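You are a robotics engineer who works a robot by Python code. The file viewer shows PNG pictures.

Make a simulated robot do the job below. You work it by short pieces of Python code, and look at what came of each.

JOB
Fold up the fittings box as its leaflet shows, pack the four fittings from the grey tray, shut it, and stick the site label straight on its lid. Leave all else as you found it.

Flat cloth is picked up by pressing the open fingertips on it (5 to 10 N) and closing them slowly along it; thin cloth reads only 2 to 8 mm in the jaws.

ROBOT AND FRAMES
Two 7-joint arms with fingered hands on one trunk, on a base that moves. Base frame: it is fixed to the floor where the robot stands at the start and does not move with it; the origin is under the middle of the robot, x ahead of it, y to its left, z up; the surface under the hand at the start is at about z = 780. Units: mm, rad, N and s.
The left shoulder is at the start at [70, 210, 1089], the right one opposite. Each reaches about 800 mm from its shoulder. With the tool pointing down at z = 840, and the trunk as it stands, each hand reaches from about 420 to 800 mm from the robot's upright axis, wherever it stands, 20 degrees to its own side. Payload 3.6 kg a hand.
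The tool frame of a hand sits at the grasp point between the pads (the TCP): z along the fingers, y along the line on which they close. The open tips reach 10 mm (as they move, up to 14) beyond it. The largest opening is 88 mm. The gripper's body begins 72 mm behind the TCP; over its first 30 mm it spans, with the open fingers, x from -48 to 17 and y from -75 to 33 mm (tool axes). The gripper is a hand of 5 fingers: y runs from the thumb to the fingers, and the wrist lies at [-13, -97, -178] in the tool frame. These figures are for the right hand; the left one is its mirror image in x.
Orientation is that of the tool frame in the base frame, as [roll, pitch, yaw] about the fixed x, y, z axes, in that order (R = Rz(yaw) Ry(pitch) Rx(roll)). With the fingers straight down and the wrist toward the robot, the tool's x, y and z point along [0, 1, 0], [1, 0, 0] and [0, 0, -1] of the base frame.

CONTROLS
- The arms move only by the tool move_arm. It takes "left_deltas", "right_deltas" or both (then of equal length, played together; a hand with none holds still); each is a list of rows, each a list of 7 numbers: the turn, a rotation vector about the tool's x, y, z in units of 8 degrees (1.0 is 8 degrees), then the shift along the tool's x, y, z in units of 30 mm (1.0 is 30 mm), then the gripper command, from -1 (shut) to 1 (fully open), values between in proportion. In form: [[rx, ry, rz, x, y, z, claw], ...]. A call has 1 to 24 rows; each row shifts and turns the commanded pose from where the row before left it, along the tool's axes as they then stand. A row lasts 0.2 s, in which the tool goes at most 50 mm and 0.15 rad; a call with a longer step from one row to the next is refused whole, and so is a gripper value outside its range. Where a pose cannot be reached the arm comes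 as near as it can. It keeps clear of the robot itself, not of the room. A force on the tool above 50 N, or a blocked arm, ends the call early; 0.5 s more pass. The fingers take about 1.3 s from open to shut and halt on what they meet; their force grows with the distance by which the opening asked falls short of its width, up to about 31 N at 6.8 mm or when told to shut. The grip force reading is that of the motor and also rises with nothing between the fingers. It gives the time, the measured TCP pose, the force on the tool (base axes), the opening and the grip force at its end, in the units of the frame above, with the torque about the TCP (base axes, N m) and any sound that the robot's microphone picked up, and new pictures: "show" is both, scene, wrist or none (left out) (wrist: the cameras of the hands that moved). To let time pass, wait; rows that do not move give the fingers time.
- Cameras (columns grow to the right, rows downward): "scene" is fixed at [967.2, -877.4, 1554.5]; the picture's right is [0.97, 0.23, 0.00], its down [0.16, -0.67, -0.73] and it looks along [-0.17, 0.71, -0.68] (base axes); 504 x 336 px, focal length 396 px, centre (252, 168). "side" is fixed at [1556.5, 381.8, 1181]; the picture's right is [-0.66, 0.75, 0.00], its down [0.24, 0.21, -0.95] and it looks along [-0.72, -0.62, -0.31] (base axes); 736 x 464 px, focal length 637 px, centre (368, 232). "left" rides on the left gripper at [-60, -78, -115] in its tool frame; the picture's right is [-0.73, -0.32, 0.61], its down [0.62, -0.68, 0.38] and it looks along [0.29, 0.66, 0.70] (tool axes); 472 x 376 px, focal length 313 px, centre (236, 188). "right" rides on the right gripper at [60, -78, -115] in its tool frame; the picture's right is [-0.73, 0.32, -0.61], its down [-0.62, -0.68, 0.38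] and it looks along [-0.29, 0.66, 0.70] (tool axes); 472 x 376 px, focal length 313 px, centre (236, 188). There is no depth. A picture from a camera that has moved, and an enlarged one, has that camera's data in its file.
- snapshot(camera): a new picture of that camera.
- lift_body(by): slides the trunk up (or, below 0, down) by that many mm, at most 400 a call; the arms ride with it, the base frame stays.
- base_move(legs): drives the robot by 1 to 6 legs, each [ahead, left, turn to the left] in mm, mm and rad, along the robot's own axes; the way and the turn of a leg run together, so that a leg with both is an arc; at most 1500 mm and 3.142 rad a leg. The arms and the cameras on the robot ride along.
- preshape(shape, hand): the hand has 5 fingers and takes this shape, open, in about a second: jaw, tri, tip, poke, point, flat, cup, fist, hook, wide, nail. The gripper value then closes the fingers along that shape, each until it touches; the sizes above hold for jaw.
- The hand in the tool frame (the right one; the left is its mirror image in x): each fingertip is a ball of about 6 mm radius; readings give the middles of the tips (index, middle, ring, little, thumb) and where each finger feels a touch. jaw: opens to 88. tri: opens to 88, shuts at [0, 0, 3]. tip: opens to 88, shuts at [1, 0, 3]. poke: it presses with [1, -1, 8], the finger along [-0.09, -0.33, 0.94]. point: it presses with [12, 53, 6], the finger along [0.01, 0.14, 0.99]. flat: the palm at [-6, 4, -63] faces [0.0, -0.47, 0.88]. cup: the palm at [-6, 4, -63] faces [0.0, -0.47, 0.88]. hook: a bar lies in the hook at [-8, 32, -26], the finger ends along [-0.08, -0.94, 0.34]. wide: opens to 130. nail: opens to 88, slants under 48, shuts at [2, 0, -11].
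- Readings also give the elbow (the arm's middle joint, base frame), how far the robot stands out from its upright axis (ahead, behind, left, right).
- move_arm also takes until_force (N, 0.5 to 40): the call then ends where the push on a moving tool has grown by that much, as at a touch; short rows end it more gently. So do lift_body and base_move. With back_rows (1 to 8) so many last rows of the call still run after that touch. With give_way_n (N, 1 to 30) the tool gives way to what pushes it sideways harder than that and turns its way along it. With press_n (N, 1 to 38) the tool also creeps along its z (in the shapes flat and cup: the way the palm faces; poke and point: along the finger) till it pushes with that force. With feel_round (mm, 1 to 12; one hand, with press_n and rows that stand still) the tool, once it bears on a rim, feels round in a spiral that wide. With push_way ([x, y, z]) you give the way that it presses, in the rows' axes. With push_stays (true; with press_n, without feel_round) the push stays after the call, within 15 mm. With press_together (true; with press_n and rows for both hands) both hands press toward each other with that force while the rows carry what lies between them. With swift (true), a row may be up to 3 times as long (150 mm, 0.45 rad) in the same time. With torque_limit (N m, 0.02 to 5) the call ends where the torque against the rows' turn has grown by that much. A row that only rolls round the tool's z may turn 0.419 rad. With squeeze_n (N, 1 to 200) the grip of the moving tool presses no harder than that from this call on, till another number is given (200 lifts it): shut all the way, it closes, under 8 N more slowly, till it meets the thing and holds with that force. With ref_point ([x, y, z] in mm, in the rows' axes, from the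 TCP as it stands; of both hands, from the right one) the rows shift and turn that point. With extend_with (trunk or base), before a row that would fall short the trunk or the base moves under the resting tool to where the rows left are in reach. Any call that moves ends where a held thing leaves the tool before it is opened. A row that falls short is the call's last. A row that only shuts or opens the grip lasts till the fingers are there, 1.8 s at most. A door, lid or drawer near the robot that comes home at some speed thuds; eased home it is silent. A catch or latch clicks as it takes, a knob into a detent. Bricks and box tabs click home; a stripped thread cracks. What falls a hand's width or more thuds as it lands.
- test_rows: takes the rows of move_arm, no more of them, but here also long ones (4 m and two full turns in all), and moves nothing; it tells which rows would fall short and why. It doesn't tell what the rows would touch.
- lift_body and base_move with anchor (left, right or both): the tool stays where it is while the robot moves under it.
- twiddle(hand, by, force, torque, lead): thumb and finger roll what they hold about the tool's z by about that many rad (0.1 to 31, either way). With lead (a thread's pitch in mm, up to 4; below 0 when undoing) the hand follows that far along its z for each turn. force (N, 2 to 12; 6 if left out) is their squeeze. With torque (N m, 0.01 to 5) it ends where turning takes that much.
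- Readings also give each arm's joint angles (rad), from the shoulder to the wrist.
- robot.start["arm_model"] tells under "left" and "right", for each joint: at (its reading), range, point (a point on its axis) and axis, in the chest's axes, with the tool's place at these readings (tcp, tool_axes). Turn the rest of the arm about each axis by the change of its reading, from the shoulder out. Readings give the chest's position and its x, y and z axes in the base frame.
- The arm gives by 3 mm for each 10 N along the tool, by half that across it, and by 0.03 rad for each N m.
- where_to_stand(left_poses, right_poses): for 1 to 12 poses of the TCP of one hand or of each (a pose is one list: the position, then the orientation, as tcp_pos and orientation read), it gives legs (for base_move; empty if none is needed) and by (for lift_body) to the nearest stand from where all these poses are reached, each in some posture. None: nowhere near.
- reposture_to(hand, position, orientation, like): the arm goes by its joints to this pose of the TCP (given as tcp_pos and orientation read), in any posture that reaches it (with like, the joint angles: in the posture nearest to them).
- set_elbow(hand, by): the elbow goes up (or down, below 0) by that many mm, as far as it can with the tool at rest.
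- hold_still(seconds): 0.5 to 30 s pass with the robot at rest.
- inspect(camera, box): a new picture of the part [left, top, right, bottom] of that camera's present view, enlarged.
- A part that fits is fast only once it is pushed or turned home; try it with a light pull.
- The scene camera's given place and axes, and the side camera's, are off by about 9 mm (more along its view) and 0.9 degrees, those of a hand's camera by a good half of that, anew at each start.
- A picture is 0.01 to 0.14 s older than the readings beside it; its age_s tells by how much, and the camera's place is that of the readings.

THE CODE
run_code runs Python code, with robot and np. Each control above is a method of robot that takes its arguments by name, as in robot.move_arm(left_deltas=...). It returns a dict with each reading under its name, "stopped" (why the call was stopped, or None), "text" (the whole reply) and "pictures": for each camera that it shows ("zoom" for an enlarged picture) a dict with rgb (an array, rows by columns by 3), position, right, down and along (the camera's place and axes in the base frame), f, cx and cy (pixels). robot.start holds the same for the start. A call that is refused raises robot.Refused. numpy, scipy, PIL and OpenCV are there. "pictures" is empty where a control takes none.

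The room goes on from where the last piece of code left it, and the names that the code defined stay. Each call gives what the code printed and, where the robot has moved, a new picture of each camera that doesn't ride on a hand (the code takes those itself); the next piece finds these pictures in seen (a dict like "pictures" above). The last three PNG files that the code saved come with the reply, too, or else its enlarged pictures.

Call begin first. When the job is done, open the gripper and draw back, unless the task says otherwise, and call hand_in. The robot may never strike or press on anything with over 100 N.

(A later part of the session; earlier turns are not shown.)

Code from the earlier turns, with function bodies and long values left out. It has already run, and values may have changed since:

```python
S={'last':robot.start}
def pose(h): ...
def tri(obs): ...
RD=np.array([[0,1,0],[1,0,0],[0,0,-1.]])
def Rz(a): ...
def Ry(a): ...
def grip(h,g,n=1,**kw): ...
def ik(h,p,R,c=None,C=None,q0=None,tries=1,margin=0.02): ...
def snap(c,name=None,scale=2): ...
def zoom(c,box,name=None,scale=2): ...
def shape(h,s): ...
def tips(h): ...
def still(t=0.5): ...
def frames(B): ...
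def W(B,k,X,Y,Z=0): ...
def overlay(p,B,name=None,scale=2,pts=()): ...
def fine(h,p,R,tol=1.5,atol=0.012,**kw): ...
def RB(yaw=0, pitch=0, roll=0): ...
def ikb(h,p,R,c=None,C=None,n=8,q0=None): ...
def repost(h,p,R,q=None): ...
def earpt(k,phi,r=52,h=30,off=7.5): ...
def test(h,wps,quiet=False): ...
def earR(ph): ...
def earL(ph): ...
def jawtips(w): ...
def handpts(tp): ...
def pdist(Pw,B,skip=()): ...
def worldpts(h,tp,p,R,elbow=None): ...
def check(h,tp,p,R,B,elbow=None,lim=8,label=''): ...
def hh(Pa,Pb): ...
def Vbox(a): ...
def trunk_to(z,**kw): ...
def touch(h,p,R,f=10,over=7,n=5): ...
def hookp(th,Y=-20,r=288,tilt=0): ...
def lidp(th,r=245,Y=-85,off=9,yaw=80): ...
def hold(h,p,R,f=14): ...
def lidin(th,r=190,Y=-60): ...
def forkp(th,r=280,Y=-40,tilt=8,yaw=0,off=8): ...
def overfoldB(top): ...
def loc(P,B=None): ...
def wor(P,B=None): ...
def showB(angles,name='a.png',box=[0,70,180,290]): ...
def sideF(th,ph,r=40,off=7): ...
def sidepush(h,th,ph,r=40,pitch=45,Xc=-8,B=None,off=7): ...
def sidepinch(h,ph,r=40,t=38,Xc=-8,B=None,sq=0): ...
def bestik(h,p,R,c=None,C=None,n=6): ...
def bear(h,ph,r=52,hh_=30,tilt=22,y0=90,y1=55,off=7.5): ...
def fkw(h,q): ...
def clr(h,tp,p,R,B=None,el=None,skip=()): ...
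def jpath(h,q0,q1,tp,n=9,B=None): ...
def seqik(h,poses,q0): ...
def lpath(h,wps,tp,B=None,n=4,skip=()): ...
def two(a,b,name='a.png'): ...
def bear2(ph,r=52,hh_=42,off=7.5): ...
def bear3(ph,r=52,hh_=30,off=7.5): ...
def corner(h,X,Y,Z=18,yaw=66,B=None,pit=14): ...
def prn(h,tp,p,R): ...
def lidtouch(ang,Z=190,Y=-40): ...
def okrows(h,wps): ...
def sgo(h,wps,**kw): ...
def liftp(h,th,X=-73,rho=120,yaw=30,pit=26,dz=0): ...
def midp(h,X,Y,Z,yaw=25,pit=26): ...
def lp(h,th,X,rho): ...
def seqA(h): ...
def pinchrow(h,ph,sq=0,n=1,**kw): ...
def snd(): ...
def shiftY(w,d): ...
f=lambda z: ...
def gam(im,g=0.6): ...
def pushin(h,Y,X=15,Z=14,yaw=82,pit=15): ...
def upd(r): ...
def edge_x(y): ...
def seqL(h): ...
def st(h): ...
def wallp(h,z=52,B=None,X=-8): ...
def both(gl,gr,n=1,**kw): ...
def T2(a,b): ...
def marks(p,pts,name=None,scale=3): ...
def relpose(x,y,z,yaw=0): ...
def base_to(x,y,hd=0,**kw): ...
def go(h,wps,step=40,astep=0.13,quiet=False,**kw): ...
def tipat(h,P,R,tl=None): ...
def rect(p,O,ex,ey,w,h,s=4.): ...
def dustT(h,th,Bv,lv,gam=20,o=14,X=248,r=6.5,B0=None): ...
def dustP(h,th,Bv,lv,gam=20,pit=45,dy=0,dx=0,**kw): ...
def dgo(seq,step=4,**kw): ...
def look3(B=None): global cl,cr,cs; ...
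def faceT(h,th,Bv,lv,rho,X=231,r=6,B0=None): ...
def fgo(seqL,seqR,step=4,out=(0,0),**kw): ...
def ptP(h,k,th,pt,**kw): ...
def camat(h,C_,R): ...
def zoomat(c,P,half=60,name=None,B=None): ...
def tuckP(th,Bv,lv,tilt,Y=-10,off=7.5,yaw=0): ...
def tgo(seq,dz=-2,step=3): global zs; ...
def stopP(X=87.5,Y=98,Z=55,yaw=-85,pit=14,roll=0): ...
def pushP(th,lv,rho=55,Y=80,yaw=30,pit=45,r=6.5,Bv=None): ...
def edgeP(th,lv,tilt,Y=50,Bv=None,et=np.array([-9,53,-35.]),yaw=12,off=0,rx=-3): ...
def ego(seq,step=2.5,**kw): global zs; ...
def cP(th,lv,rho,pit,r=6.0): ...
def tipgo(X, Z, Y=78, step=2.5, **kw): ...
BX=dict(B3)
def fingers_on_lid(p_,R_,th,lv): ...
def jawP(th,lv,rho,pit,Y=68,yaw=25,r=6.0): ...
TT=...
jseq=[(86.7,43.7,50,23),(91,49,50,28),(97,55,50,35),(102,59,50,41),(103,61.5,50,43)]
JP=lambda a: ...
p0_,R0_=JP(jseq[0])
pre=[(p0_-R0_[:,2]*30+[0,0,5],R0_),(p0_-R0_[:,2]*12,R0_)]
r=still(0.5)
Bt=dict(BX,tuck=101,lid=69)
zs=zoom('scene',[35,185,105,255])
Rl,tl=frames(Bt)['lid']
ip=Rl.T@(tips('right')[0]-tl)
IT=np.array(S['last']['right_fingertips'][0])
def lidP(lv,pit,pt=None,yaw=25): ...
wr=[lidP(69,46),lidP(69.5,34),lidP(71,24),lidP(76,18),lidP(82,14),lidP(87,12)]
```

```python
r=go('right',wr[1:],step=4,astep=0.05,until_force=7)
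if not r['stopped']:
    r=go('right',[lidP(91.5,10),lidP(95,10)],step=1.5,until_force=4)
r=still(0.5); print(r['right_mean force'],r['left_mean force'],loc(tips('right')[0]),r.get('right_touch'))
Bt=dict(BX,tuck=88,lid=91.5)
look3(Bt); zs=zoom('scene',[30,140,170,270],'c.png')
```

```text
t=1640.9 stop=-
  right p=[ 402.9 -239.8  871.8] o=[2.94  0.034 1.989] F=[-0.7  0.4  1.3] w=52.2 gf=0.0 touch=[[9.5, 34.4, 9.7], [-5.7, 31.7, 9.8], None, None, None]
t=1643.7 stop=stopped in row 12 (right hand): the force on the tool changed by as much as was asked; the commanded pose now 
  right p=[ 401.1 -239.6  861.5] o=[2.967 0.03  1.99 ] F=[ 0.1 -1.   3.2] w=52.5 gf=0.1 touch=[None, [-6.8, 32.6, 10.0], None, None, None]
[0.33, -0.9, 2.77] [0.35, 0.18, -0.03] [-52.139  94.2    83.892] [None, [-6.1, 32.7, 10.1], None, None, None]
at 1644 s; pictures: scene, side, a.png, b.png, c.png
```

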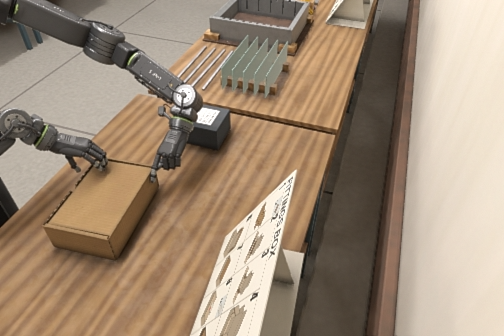

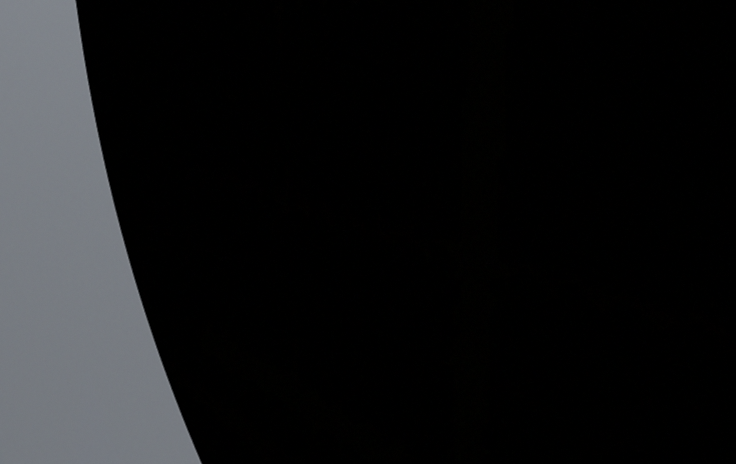

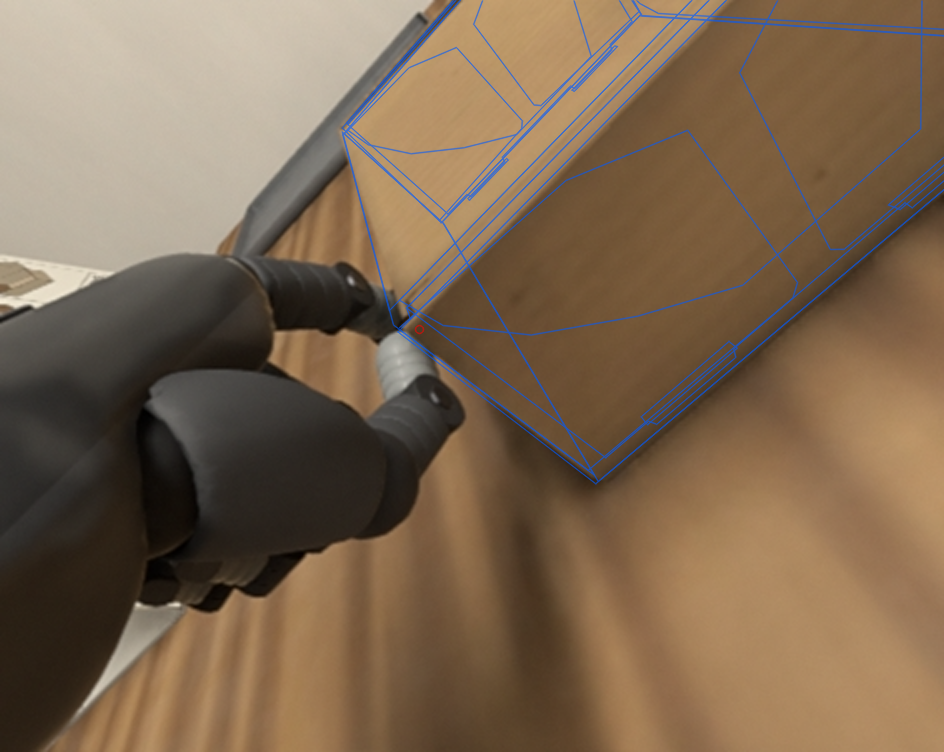

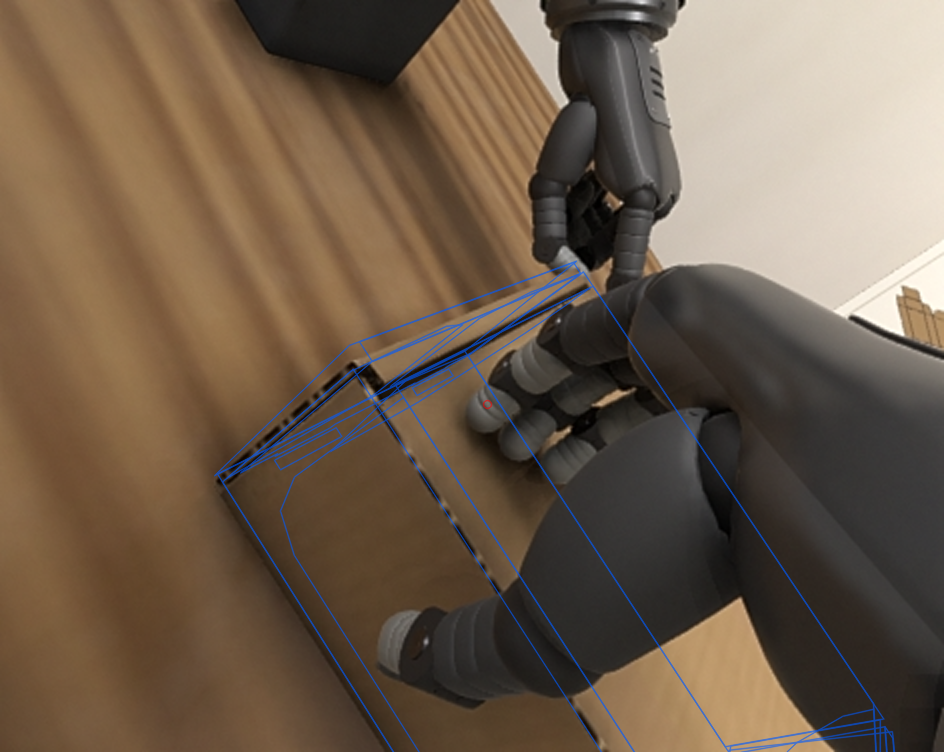

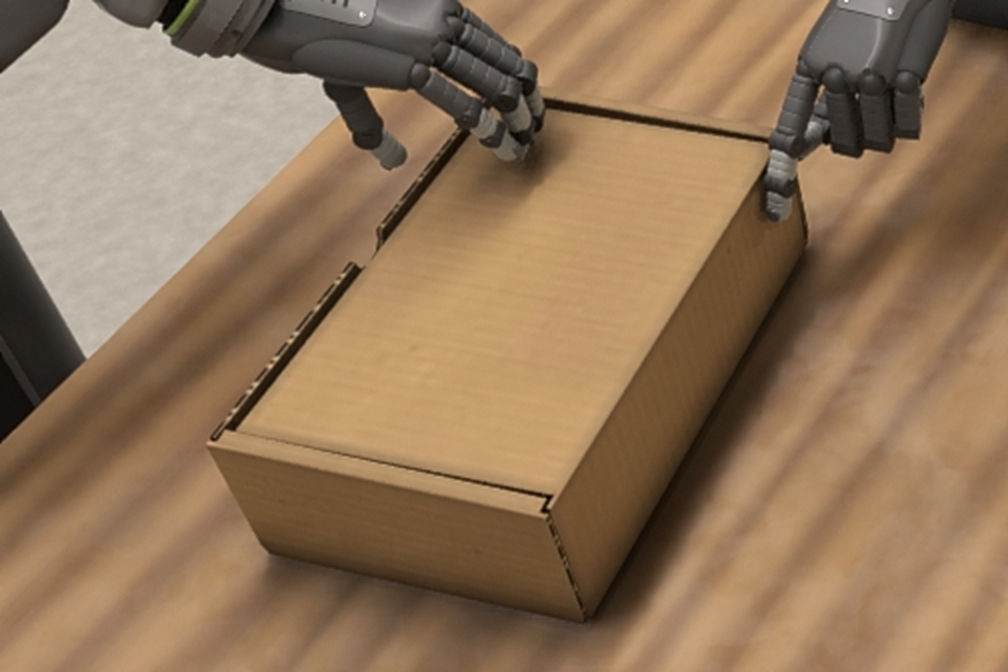

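```python
r=still(15); print(r['right_mean force'],loc(tips('right')[1]))
p_,R_=pose('right')
for dz in (2,4,7,11,16):
    r=go('right',[(p_+[0,0,dz],R_)],step=2,quiet=True); r=still(0.5); print(dz,r['right_mean force'],loc(tips('right')[1]).round(1),r.get('right_touch'))
r=go('right',[(p_+[-10,0,50],R_)],step=10)
r=still(3)
zs=zoom('scene',[30,140,170,270],'c.png'); cr=snap('right','b.png'); cl=snap('left','a.png')
```

```text
[-0.05, 0.3, 2.31] [-45.762  81.386  82.302]
2 [0.12, -0.29, 0.81] [-45.4  82.   85.1] None
4 [-0.04, 0.05, -0.15] [-45.2  80.3  87.5] None
7 [-0.29, -0.46, -0.17] [-45.2  83.3  92.4] None
11 [0.31, 0.07, -0.2] [-44.6  81.9  96.7] None
16 [-0.07, -0.02, 0.04] [-44.5  81.4  99.8] None
t=1667.2 stop=-
  right p=[ 390.4 -240.7  912.9] o=[2.973 0.034 1.999] F=[ 0.  -0.2  0.2] w=53.8 gf=0.0
at 1670 s; pictures: scene, side, c.png, b.png, a.png
```

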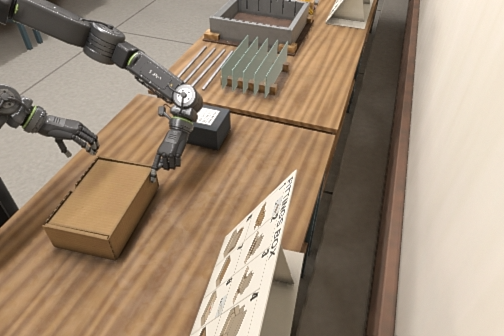

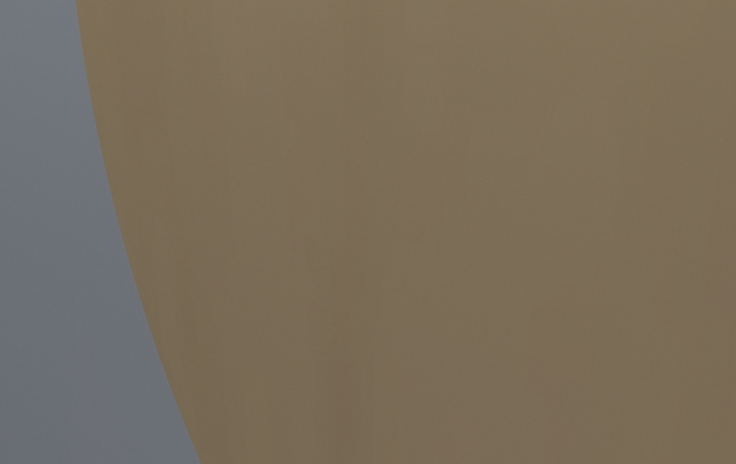

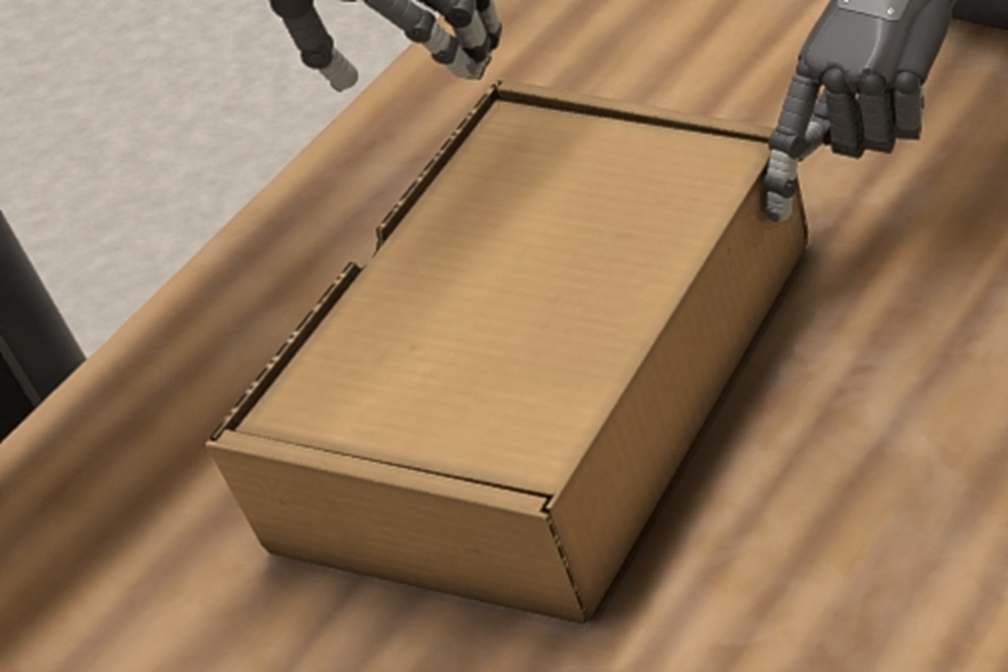

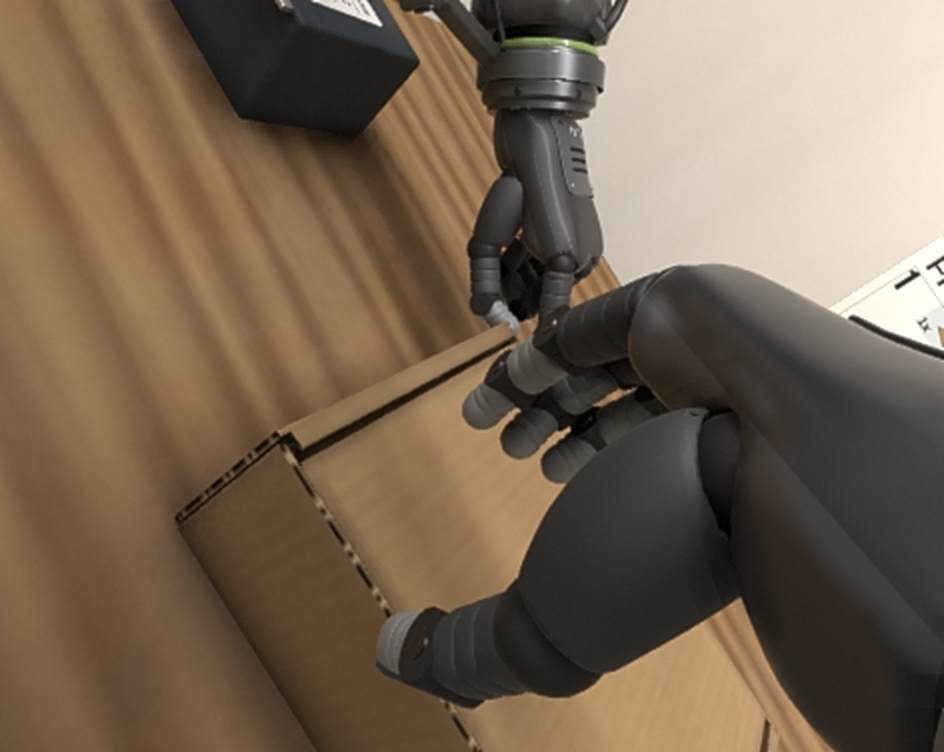

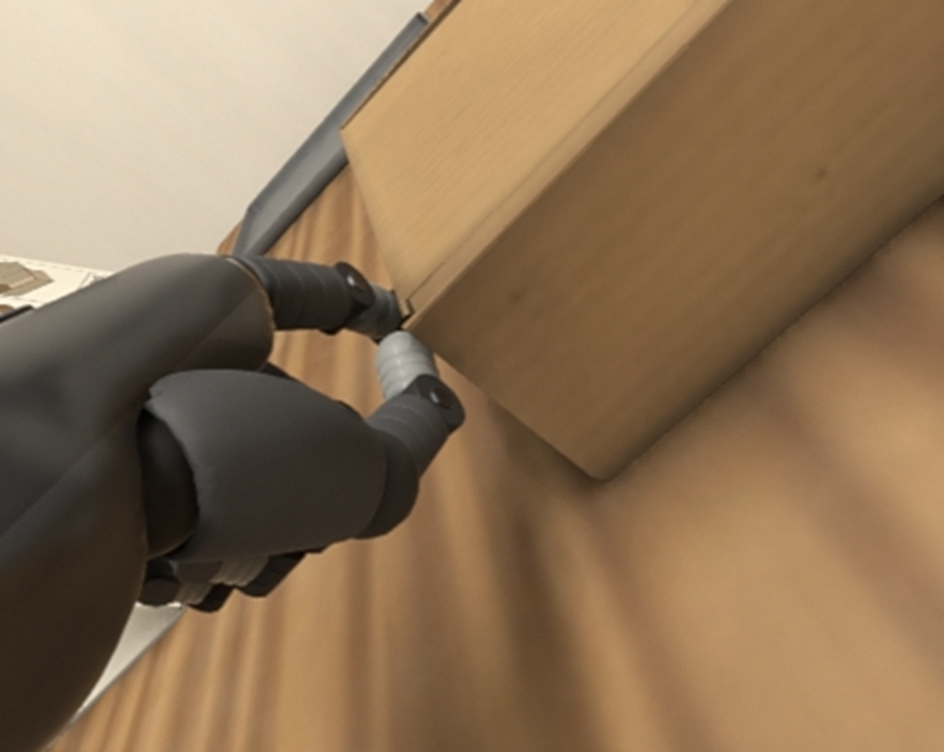

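```python
BX=dict(BX,lid=92,tuck=88,dL=91,dR=92)
wl=[stopP(X=102,Y=96,Z=62,yaw=-95),stopP(X=105,Y=120,Z=150,yaw=-90)]
r=sgo('left',wl,step=12)
Rv=Rz(-25)@Ry(5)@RD
wl=[(np.array([520,-60,1010.]),Rz(-60)@RD),(np.array([520,130,985.]),Rv)]
print(okrows('left',wl)); print([prn('left','point',*w_) for w_ in wl],S['last']['left_joint angles'])
for e,m,q,el in ikb('left',*wl[-1],n=4): print(e,m,q.round(2),el.round(0))
```

```text
t=1672.6 stop=-
  left p=[ 596.9 -147.6  918.1] o=[ 2.899  0.001 -0.02 ] F=[ 0.   0.2 -0.2] w=80.5 gf=0.2
(True, 'every row is in reach\nleft fingertips at the last pose, as now bent (base frame): [[562.0, 98.0, 981.0], [521.0, 138.0, 1034.0], [524.0, 151.0, 1038.0], [528.0, 160.0, 1041.0], [538.0, 105.0, 1005.0]]')
[np.float64(168.0), np.float64(102.0)] [0.983, 0.745, -1.011, 1.091, -1.138, 1.206, 1.77]
0.0 0.62 [ 0.24  1.63 -0.47  1.73  1.69 -0.79 -0.17] [ 173.  235. 1236.]
0.0 0.62 [ 0.24  1.63 -0.47  1.73  1.69 -0.79 -0.17] [ 173.  235. 1236.]
0.0 0.61 [ 0.35  1.62 -0.56  1.73  1.68 -0.8  -0.17] [ 172.  235. 1232.]
0.0 0.02 [-0.36  1.46  0.29  1.72 -1.6   0.96  2.98] [ 166.  235. 1191.]
at 1673 s; pictures: scene, side
```

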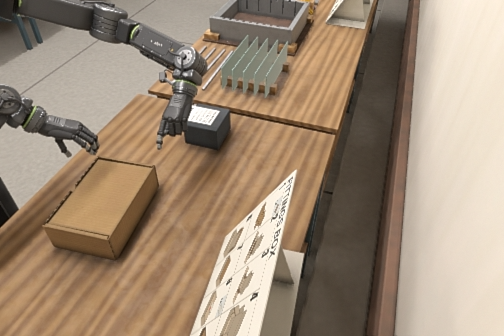

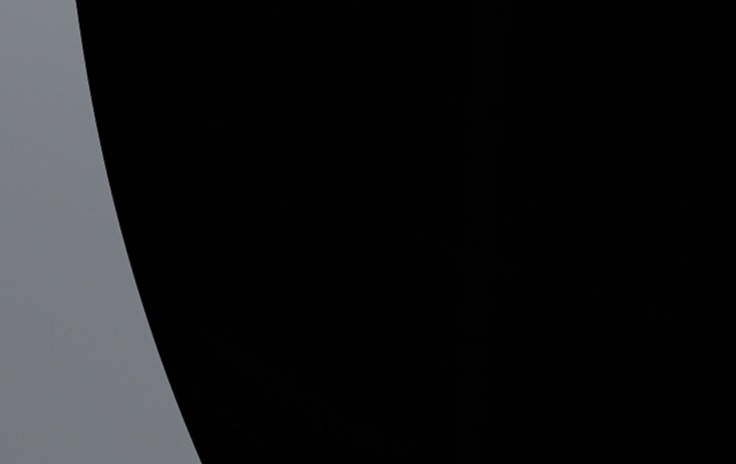

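```python
r=sgo('left',[(np.array([540,-90,1020.]),Rz(-55)@Ry(-20)@RD)],step=30)
r=sgo('right',[(np.array([440,-380,980.]),RB(30,25))],step=30)
r=base_to(-130,-170,0)
print(pose('left')[0],pose('right')[0],S['last']['left_joint angles'],S['last']['right_joint angles'])
shape('left','jaw')
Rv=Rz(-22)@Ry(0)@RD
wl=[(np.array([475,150,935.]),Rv)]
print(okrows('left',wl)); print([prn('left','jaw',*w_) for w_ in wl])
for e,m,q,el in ikb('left',*wl[-1],n=4): print(e,m,q.round(2),el.round(0))
```

```text
t=1674.3 stop=-
  left p=[ 540.4  -89.3 1019. ] o=[2.791 0.003 0.617] F=[ 0.2  0.  -0.7] w=80.5 gf=0.0
t=1676.0 stop=-
  right p=[ 440.9 -381.1  979.5] o=[2.703 0.    2.079] F=[-0.5 -0.2 -1.2] w=53.8 gf=0.0
base None [-128.5, -170.6, -0.006]
[ 386.7   91.9 1020.5] [ 340.2 -212.7  977.8] [0.85, 1.358, -0.981, 1.932, -1.363, 0.557, 2.683] [0.862, 0.864, -1.251, 2.253, 0.312, -0.815, 0.888]
(True, 'every row is in reach\nleft fingertips at the last pose, as now bent (base frame): [[520.0, 127.0, 933.0], [523.0, 142.0, 931.0], [524.0, 156.0, 933.0], [526.0, 169.0, 948.0], [430.0, 167.0, 933.0]]')
[np.float64(54.0)]
0.0 0.61 [ 1.14  1.02 -1.3   1.44  1.35 -0.8   0.03] [ 114.  286. 1154.]
0.0 0.57 [ 1.07  1.01 -1.19  1.44  1.31 -0.84  0.02] [ 112.  284. 1143.]
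0.0 0.55 [ 1.04  1.   -1.14  1.44  1.29 -0.86  0.01] [ 111.  283. 1138.]
0.0 0.0 [ 0.69  0.79 -0.5   1.44 -2.12  1.15  3.  ] [ 105.  247. 1066.]
at 1679 s; pictures: scene, side
```

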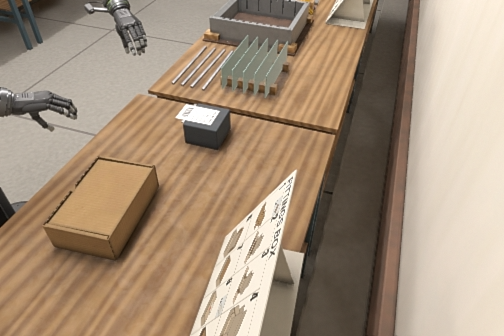

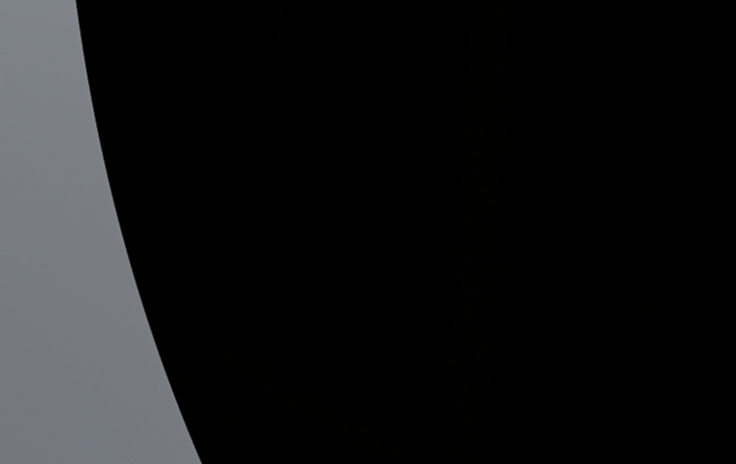

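```python
pv=np.array([400,140,1020.])
qv=ik('left',pv,Rv,q0=np.array([1.0,1.2,-1.2,1.8,1.3,-0.85,0.0]))[1]; print(qv)
jpath('left',S['last']['left_joint angles'],qv,'jaw',B=BX)
```

```text
[ 1.12   1.257 -1.115  1.867  1.308 -1.002  0.233]
  0.00 [ 383.   93. 1021.] [  20.  334. 1177.] ('SL', 295, 0, 216)
  0.12 [ 406.   69. 1069.] [  24.  333. 1177.] ('SL', 319, 0, 253)
  0.25 [ 434.   70. 1112.] [  29.  332. 1177.] ('sL', 347, 4, 288)
  0.38 [ 462.   90. 1138.] [  33.  331. 1177.] ('sL', 372, 4, 311)
  0.50 [ 484.  121. 1140.] [  38.  329. 1178.] ('SL', 393, 4, 314)
  0.62 [ 491.  148. 1119.] [  42.  328. 1179.] ('SL', 403, 30, 297)
  0.75 [ 479.  163. 1083.] [  47.  326. 1180.] ('SL', 399, 30, 269)
  0.88 [ 448.  159. 1045.] [  51.  325. 1181.] ('SL', 381, 0, 244)
  1.00 [ 400.  140. 1020.] [  56.  323. 1183.] ('sL', 338, 0, 231)
at 1679 s; pictures: none, as the robot has not moved
```

```python
repost('left',pv,Rv,qv)
r=sgo('left',[(np.array([490,165,945.]),Rv)],step=25)
v1=snap('left','a.png')
z_1=zoomat('left',np.array([590,65,865.]),110,'b.png')
zs=zoom('scene',[160,90,244,160],'c.png')
```

```text
t=1682.1 stop=-
  left p=[ 399.6  139.6 1019.6] o=[ 3.141 -0.001  1.186] F=[-1.1 -1.1  0.2] w=87.6 gf=0.0
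   q [1.155, 1.272, -1.155, 1.883, 1.311, -0.991, 0.246] elbow [55.1, 321.6, 1186.0]
t=1684.2 stop=-
  left p=[490.5 165.4 944.4] o=[-3.14  -0.001  1.186] F=[ 0.4 -0.1  0.1] w=87.6 gf=0.1
at 1684 s; pictures: scene, side, a.png, b.png, c.png
```

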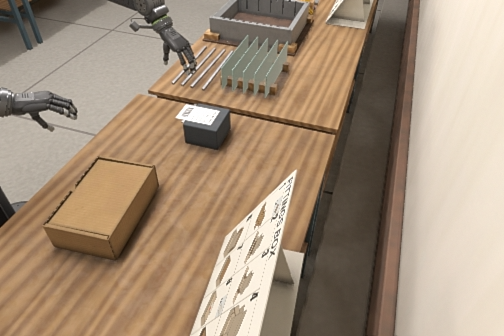

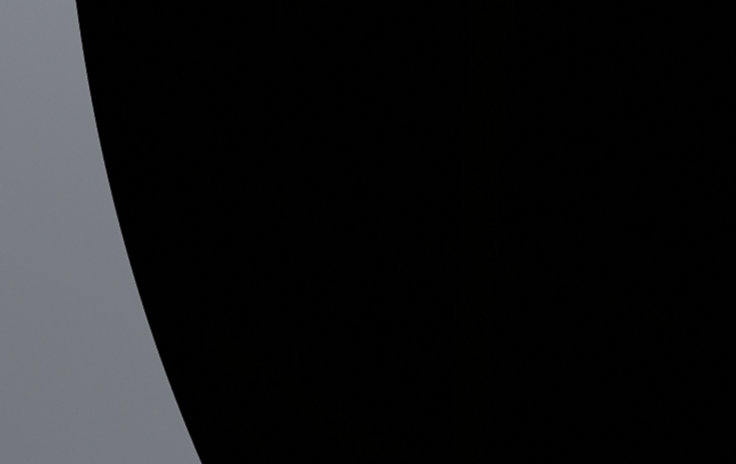

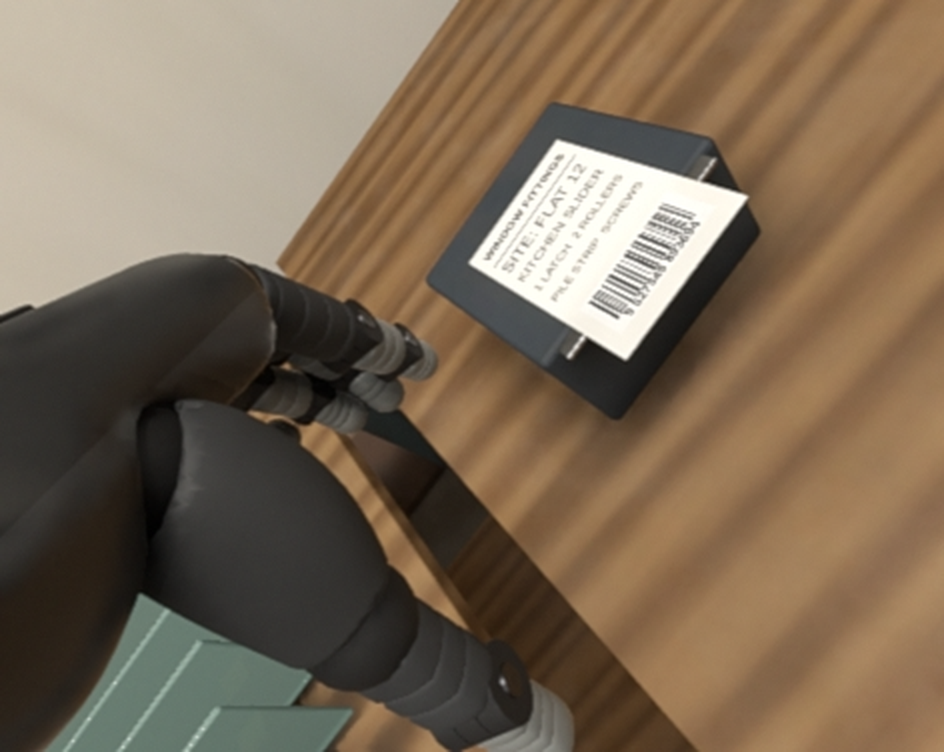

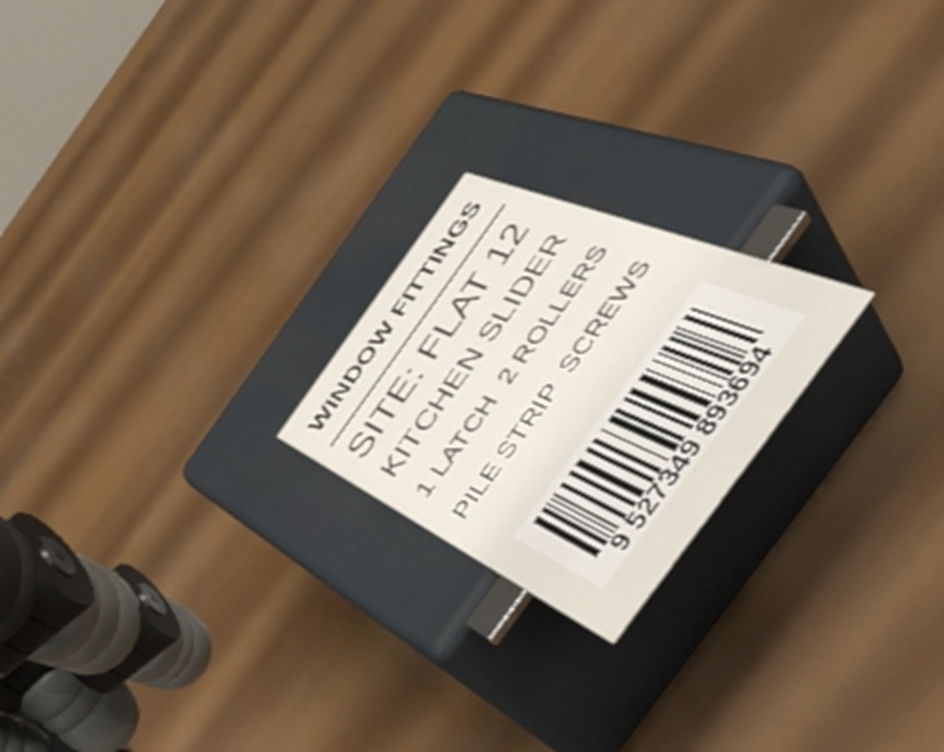

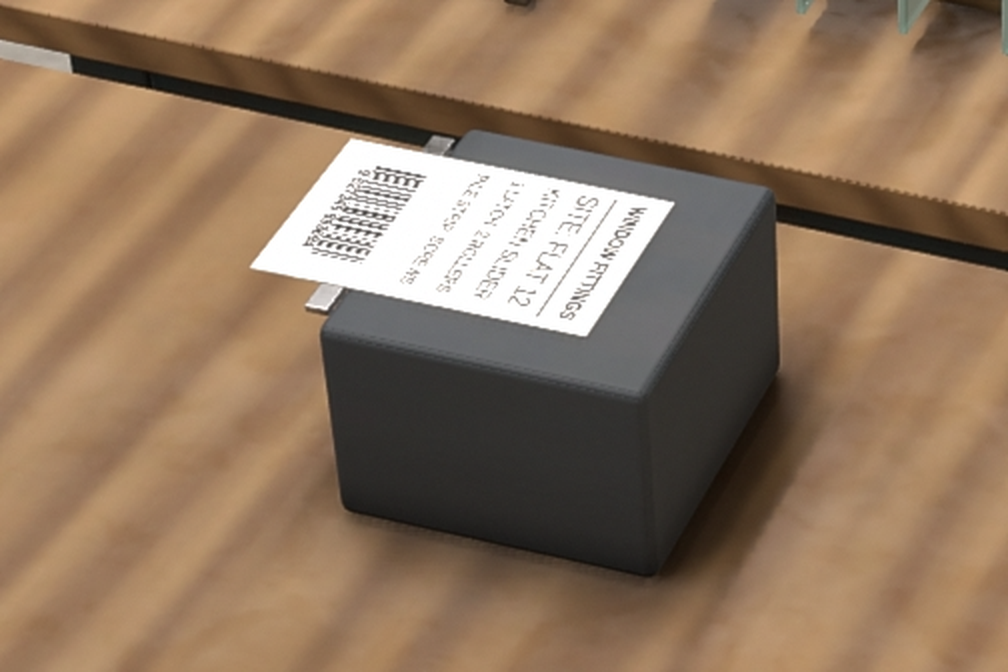

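```python
LC={'FR':((466,172),(586,337)),'FL':((276,436),(675,203)),'NL':((616,645),(351,138)),'NR':((875,293),(249,268)),'barR':((810,213),(305,305)),'barL':((495,644),(432,135))}
for k,(a,b) in LC.items():
    print(k,tri([(z_1,a[0]/2,a[1]/2),(zs,b[0]/2,b[1]/2)]))
```

```text
FR (array([644.95 ,  14.573, 854.518]), [np.float64(1.6021025321175488), np.float64(1.6021025321175542)])
FL (array([651.115,  90.909, 854.099]), [np.float64(1.4587836993040515), np.float64(1.4587836993041676)])
NL (array([535.569, 100.368, 853.865]), [np.float64(2.3694105289375216), np.float64(2.3694105289374954)])
NR (array([529.875,  24.147, 854.304]), [np.float64(1.7368506364565515), np.float64(1.7368506364565024)])
barR (array([553.151,  10.606, 853.274]), [np.float64(2.2929433025501065), np.float64(2.292943302550107)])
barL (array([560.333, 110.375, 852.428]), [np.float64(2.3096775746472376), np.float64(2.3096775746473863)])
at 1684 s; pictures: none, as the robot has not moved
```

```python
LN=np.array([532.7,62.3,854.2]); lyaw=-4.7; ld=Rz(lyaw)@np.array([1,0,0.])
RLb=Rz(lyaw)@Ry(-62)@RD
pin=LN+ld*11+[0,0,1]
pG=pin-RLb@np.array([0,0,3.])
pre=[(np.array([450,90,930.]),Rz(-10)@Ry(-40)@RD),(pG-ld*60+[0,0,8],RLb),(pG-ld*30,RLb)]
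shape('left','tri'); grip('left',-0.3,4,squeeze_n=12)
tp=np.array(S['last']['left_fingertips']); print(tp)
print(okrows('left',pre+[(pG,RLb)]))
for e,m,q,el in ikb('left',pG,RLb,n=4): print(e,m,q.round(2),el.round(0))
tpR=tp*[-1,1,1]
print([prn('left',tpR,*w_) for w_ in pre],clr('left',tpR,pG,RLb,BX))
```

```text
[[ -6.7  21.    2.9]
 [  7.1  21.6   3. ]
 [ 20.6  -5.7 -46. ]
 [ 30.7  -7.1 -52.2]
 [ -0.1 -22.3   1.7]]
(True, 'every row is in reach\nleft fingertips at the last pose, as now bent (base frame): [[553.0, 53.0, 875.0], [554.0, 68.0, 876.0], [499.0, 86.0, 874.0], [494.0, 96.0, 876.0], [532.0, 62.0, 837.0]]')
0.0 0.83 [ 0.4   0.43 -0.61  1.08  1.01  0.51 -0.4 ] [ 77. 150. 967.]
0.0 0.73 [ 0.34  0.33 -0.4   1.08  0.67  0.42 -0.23] [ 67. 128. 954.]
0.0 0.73 [ 0.54  0.55 -0.98  1.08  1.41  0.68 -0.52] [ 99. 178. 995.]
0.0 0.36 [ 0.49  0.52 -0.86  1.08 -1.84 -0.63  2.65] [ 91. 171. 985.]
[np.float64(80.0), np.float64(21.0), np.float64(-4.0)] ('SL', 179, 30, 24)
at 1687 s; pictures: scene, side
```

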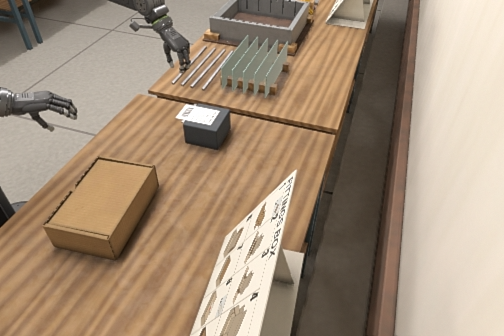

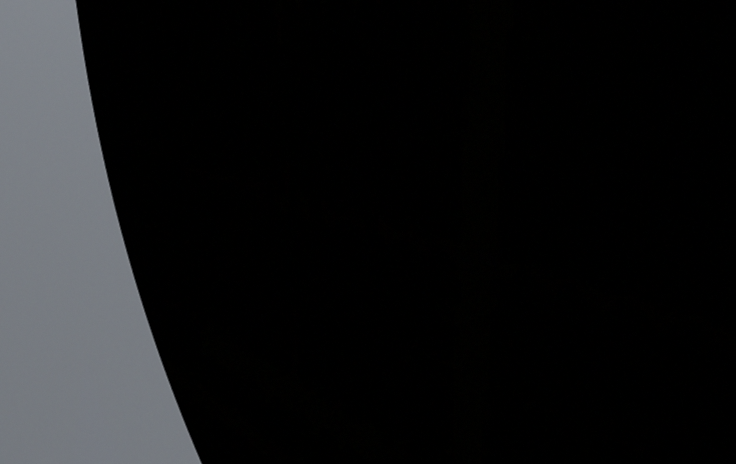

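```python
RLb=Rz(lyaw)@Ry(-64)@RD
pG=pin-RLb@np.array([0,0,3.])
pre=[(np.array([450,90,930.]),Rz(-10)@Ry(-40)@RD),(pG-ld*60+[0,0,8],RLb),(pG-ld*30,RLb)]
r=sgo('left',pre,step=20); fine('left',*pre[-1])
print(S['last']['left_joint angles'],S['last']['left_elbow'],tips('left').round(1))
LCW=[np.array(v) for v in ([644.95,14.6,854.3],[651.1,90.9,854.2],[535.6,100.4,854],[529.9,24.1,854.3])]
v2=snap('left'); marks(v2,LCW+[tips('left')[0],tips('left')[4]],'a.png',scale=2)
zs=zoom('scene',[140,80,240,160]); marks(zs,LCW+list(tips('left')[[0,1,4]]),'c.png',scale=2)
```

```text
t=1691.1 stop=-
  left p=[510.6  64.2 859.9] o=[2.024 0.002 1.488] F=[-0.4  0.1  0.6] w=32.7 gf=0.0
[0.208, -0.033, 0.244, 1.194, -0.75, 0.469, 0.663] [33.5, 34.8, 932.4] [[522.9  56.3 873.4]
 [524.3  70.1 874. ]
 [469.5  87.7 871.2]
 [464.1  98.2 872.8]
 [503.3  64.6 835.1]]
at 1692 s; pictures: scene, side, a.png, c.png
```

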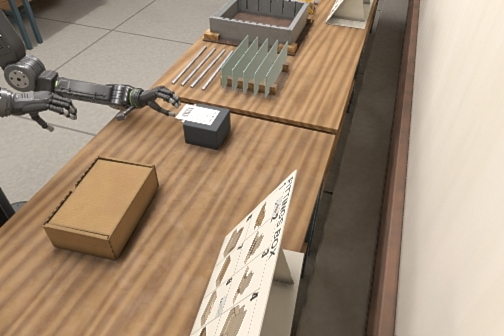

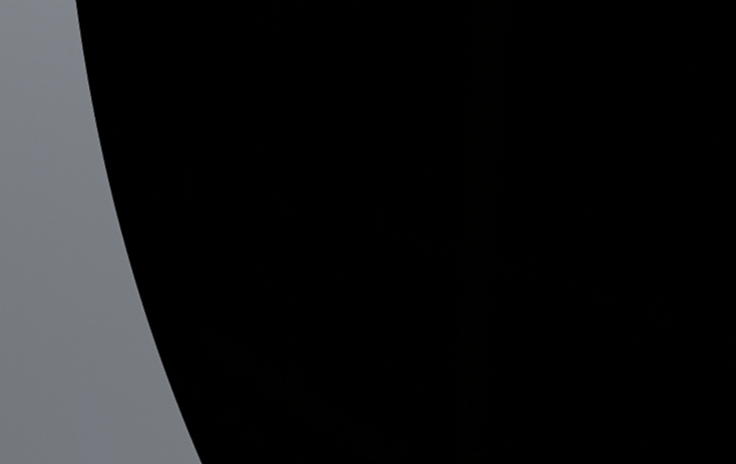

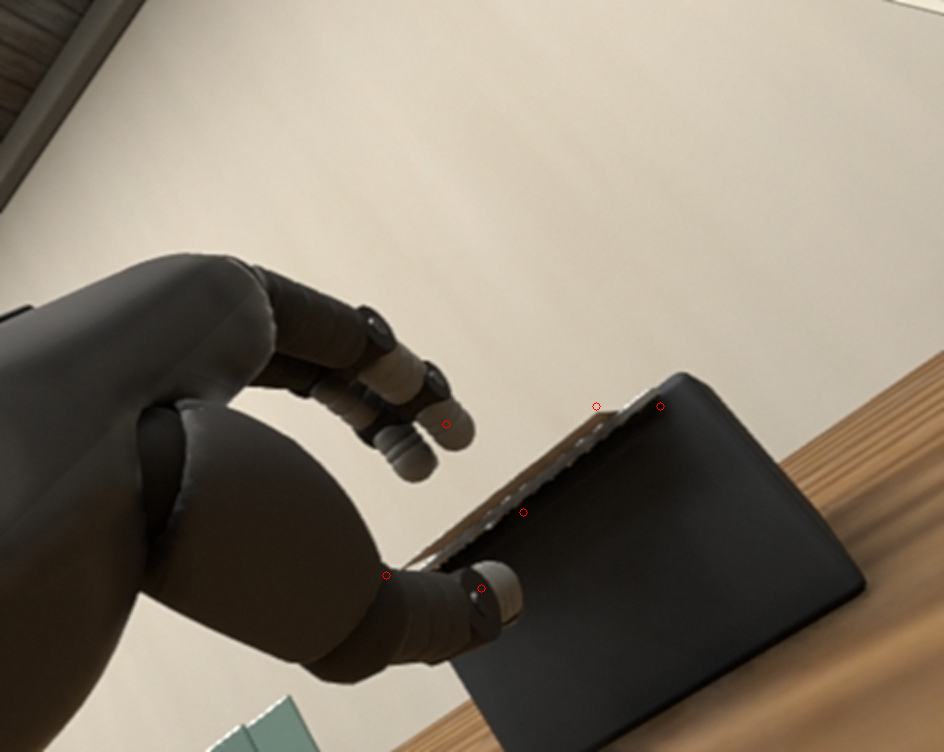

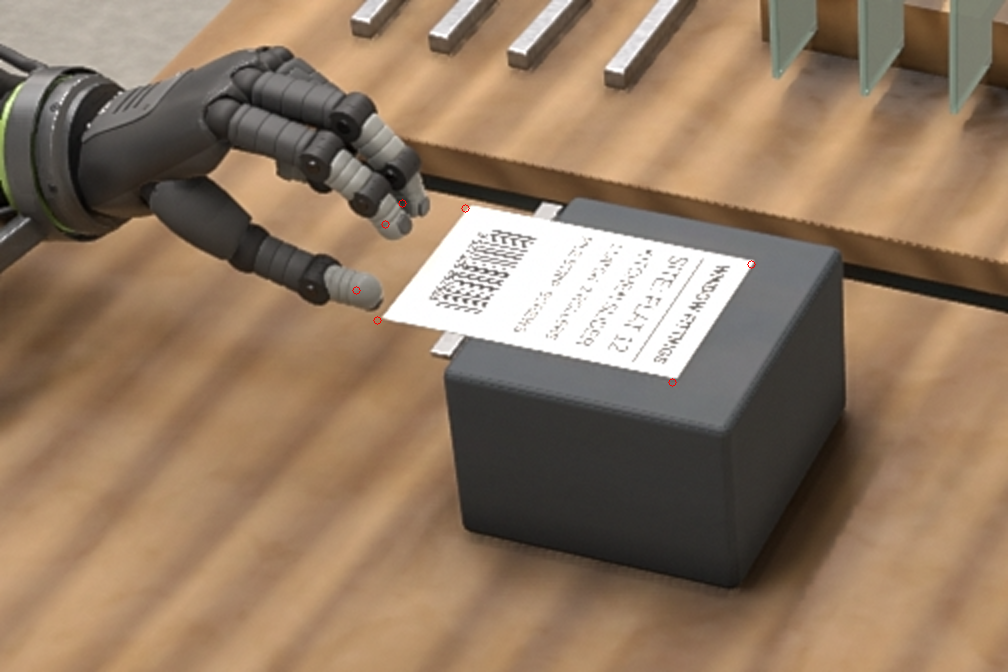

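```python
r=go('left',[(pG-ld*1,RLb)],step=4,until_force=3); fine('left',pG-ld*1,RLb,until_force=3)
print(pose('left')[0],pG-ld*1)
r=grip('left',-0.65,2,squeeze_n=10)
v2=snap('left','a.png')
r=grip('left',-1,4,squeeze_n=10); r=still(0.5)
print(r['left_mean force'],r['left_moment'],r['left_grip_width'],r['left_gripper_force'],r['left_fingertips'],r.get('left_touch'))
v3=snap('left','b.png'); zs=zoom('scene',[140,80,240,160],'c.png')
```

```text
t=1694.5 stop=-
  left p=[539.1  62.6 856.2] o=[2.026 0.002 1.484] F=[0.8 0.1 0.2] w=32.7 gf=0.0
[539.1  62.6 856.2] [539.979  61.702 856.515]
[1.02, -0.07, 1.3] [0.0, -0.07, 0.01] 0.3 10.0 [[-6.8, 3.0, 2.7], [6.9, 4.8, 3.4], [21.3, -5.1, -54.0], [31.6, -5.1, -59.2], [0.9, -5.5, 2.0]] [[-7.0, 1.4, 3.8], [4.6, 2.7, 8.0], None, None, [0.3, -3.1, -2.5]]
at 1699 s; pictures: scene, side, a.png, b.png, c.png
```

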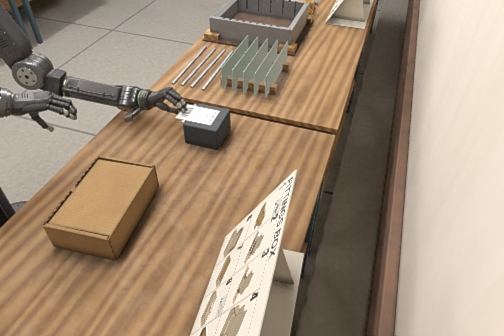

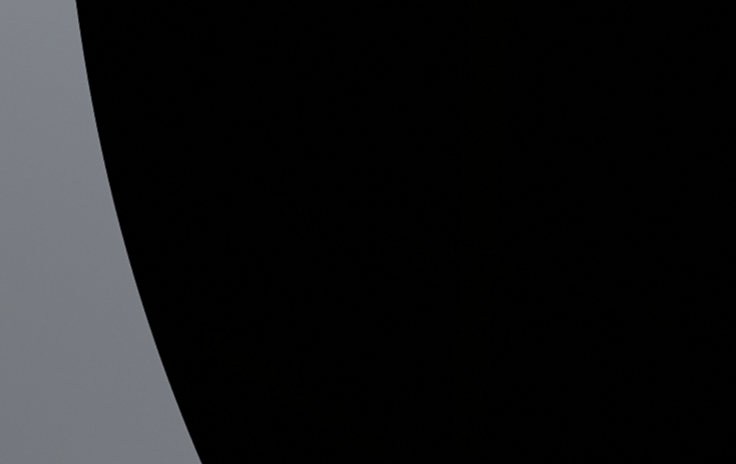

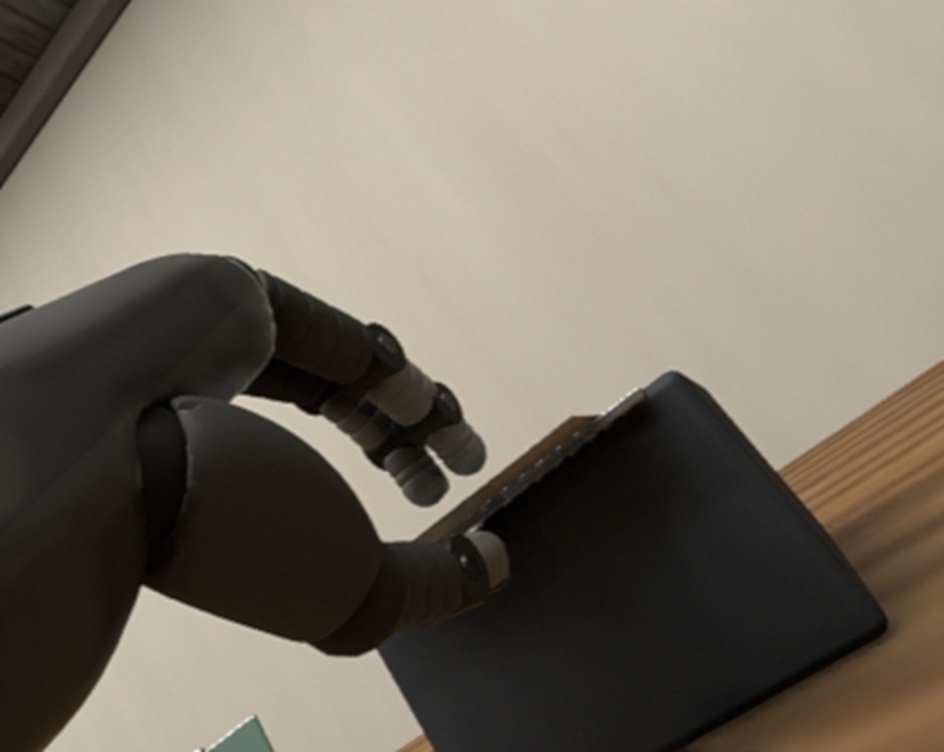

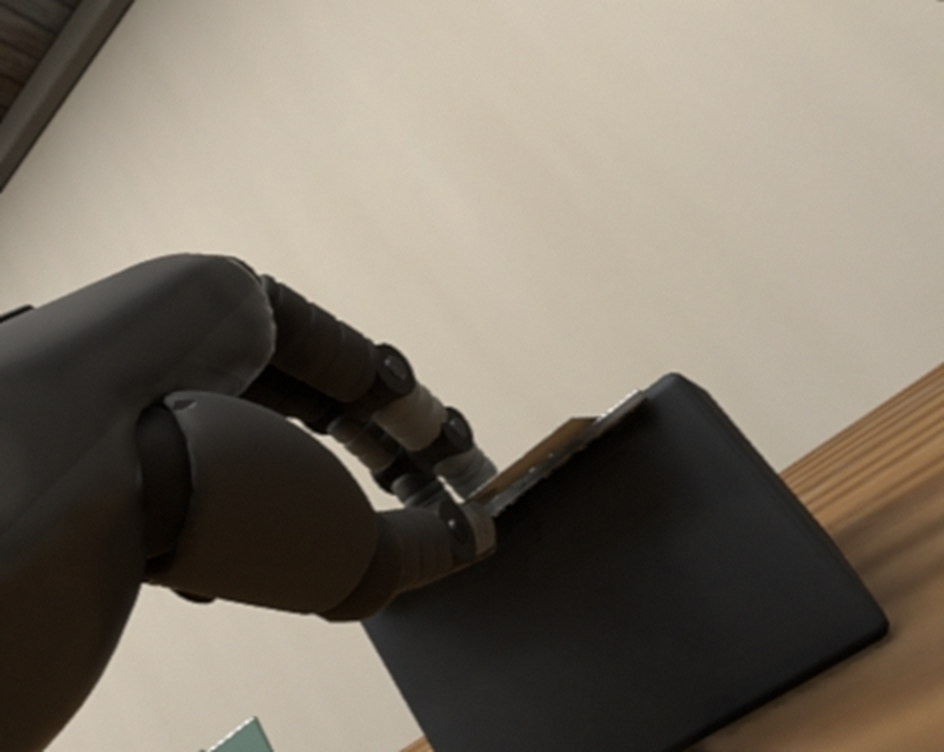

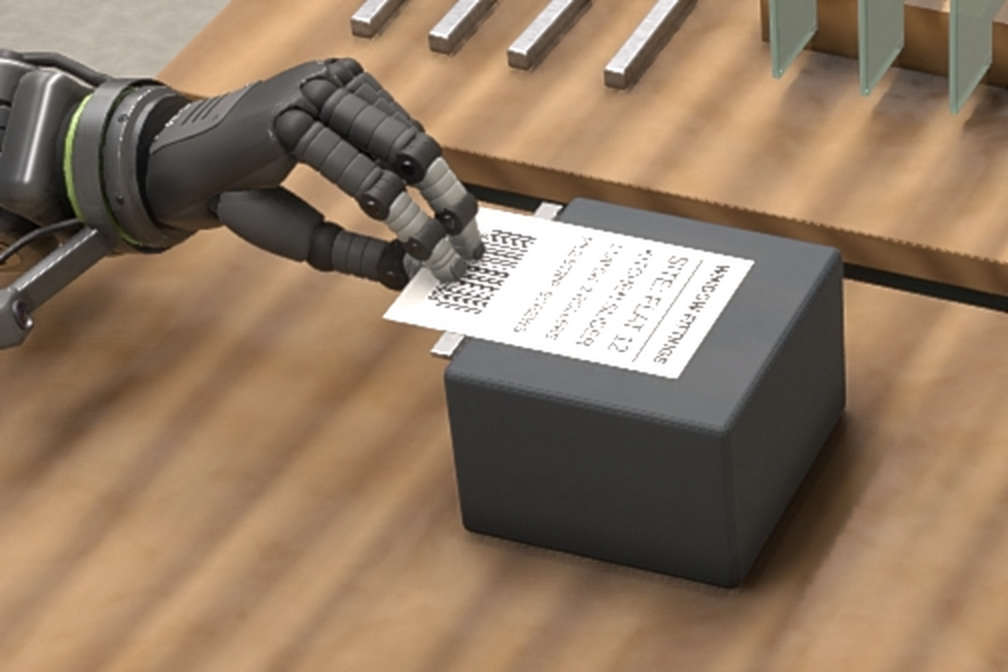

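```python
p_,R_=pose('left')
r=go('left',[(p_-ld*2+[0,0,7],R_)],step=1,until_force=8)
r=still(0.5); print(r['left_mean force'],r['left_moment'],r['left_grip_width'],r['left_fingertips'],r.get('left_touch'),pose('left')[0]-p_)
v3=snap('left','b.png'); zs=zoom('scene',[140,80,240,160],'c.png')
```

```text
t=1700.8 stop=-
  left p=[537.1  63.  864. ] o=[2.023 0.001 1.487] F=[0.6 0.1 0.8] w=0.1 gf=10.4 touch=[[-7.6, 0.5, 3.8], [6.0, 2.2, 6.8], None, None, [-0.7, -2.4, -0.8]]
[0.56, -0.14, 0.41] [0.0, -0.07, 0.02] 0.1 [[-6.8, 3.0, 2.7], [6.9, 4.8, 3.4], [21.7, -4.3, -54.1], [31.6, -5.1, -59.2], [0.9, -5.5, 2.0]] [[-7.1, 1.7, 3.3], [5.0, 2.1, 7.2], None, None, [-1.0, -1.9, -1.8]] [-2.1  0.7  7.3]
at 1701 s; pictures: scene, side, b.png, c.png
```

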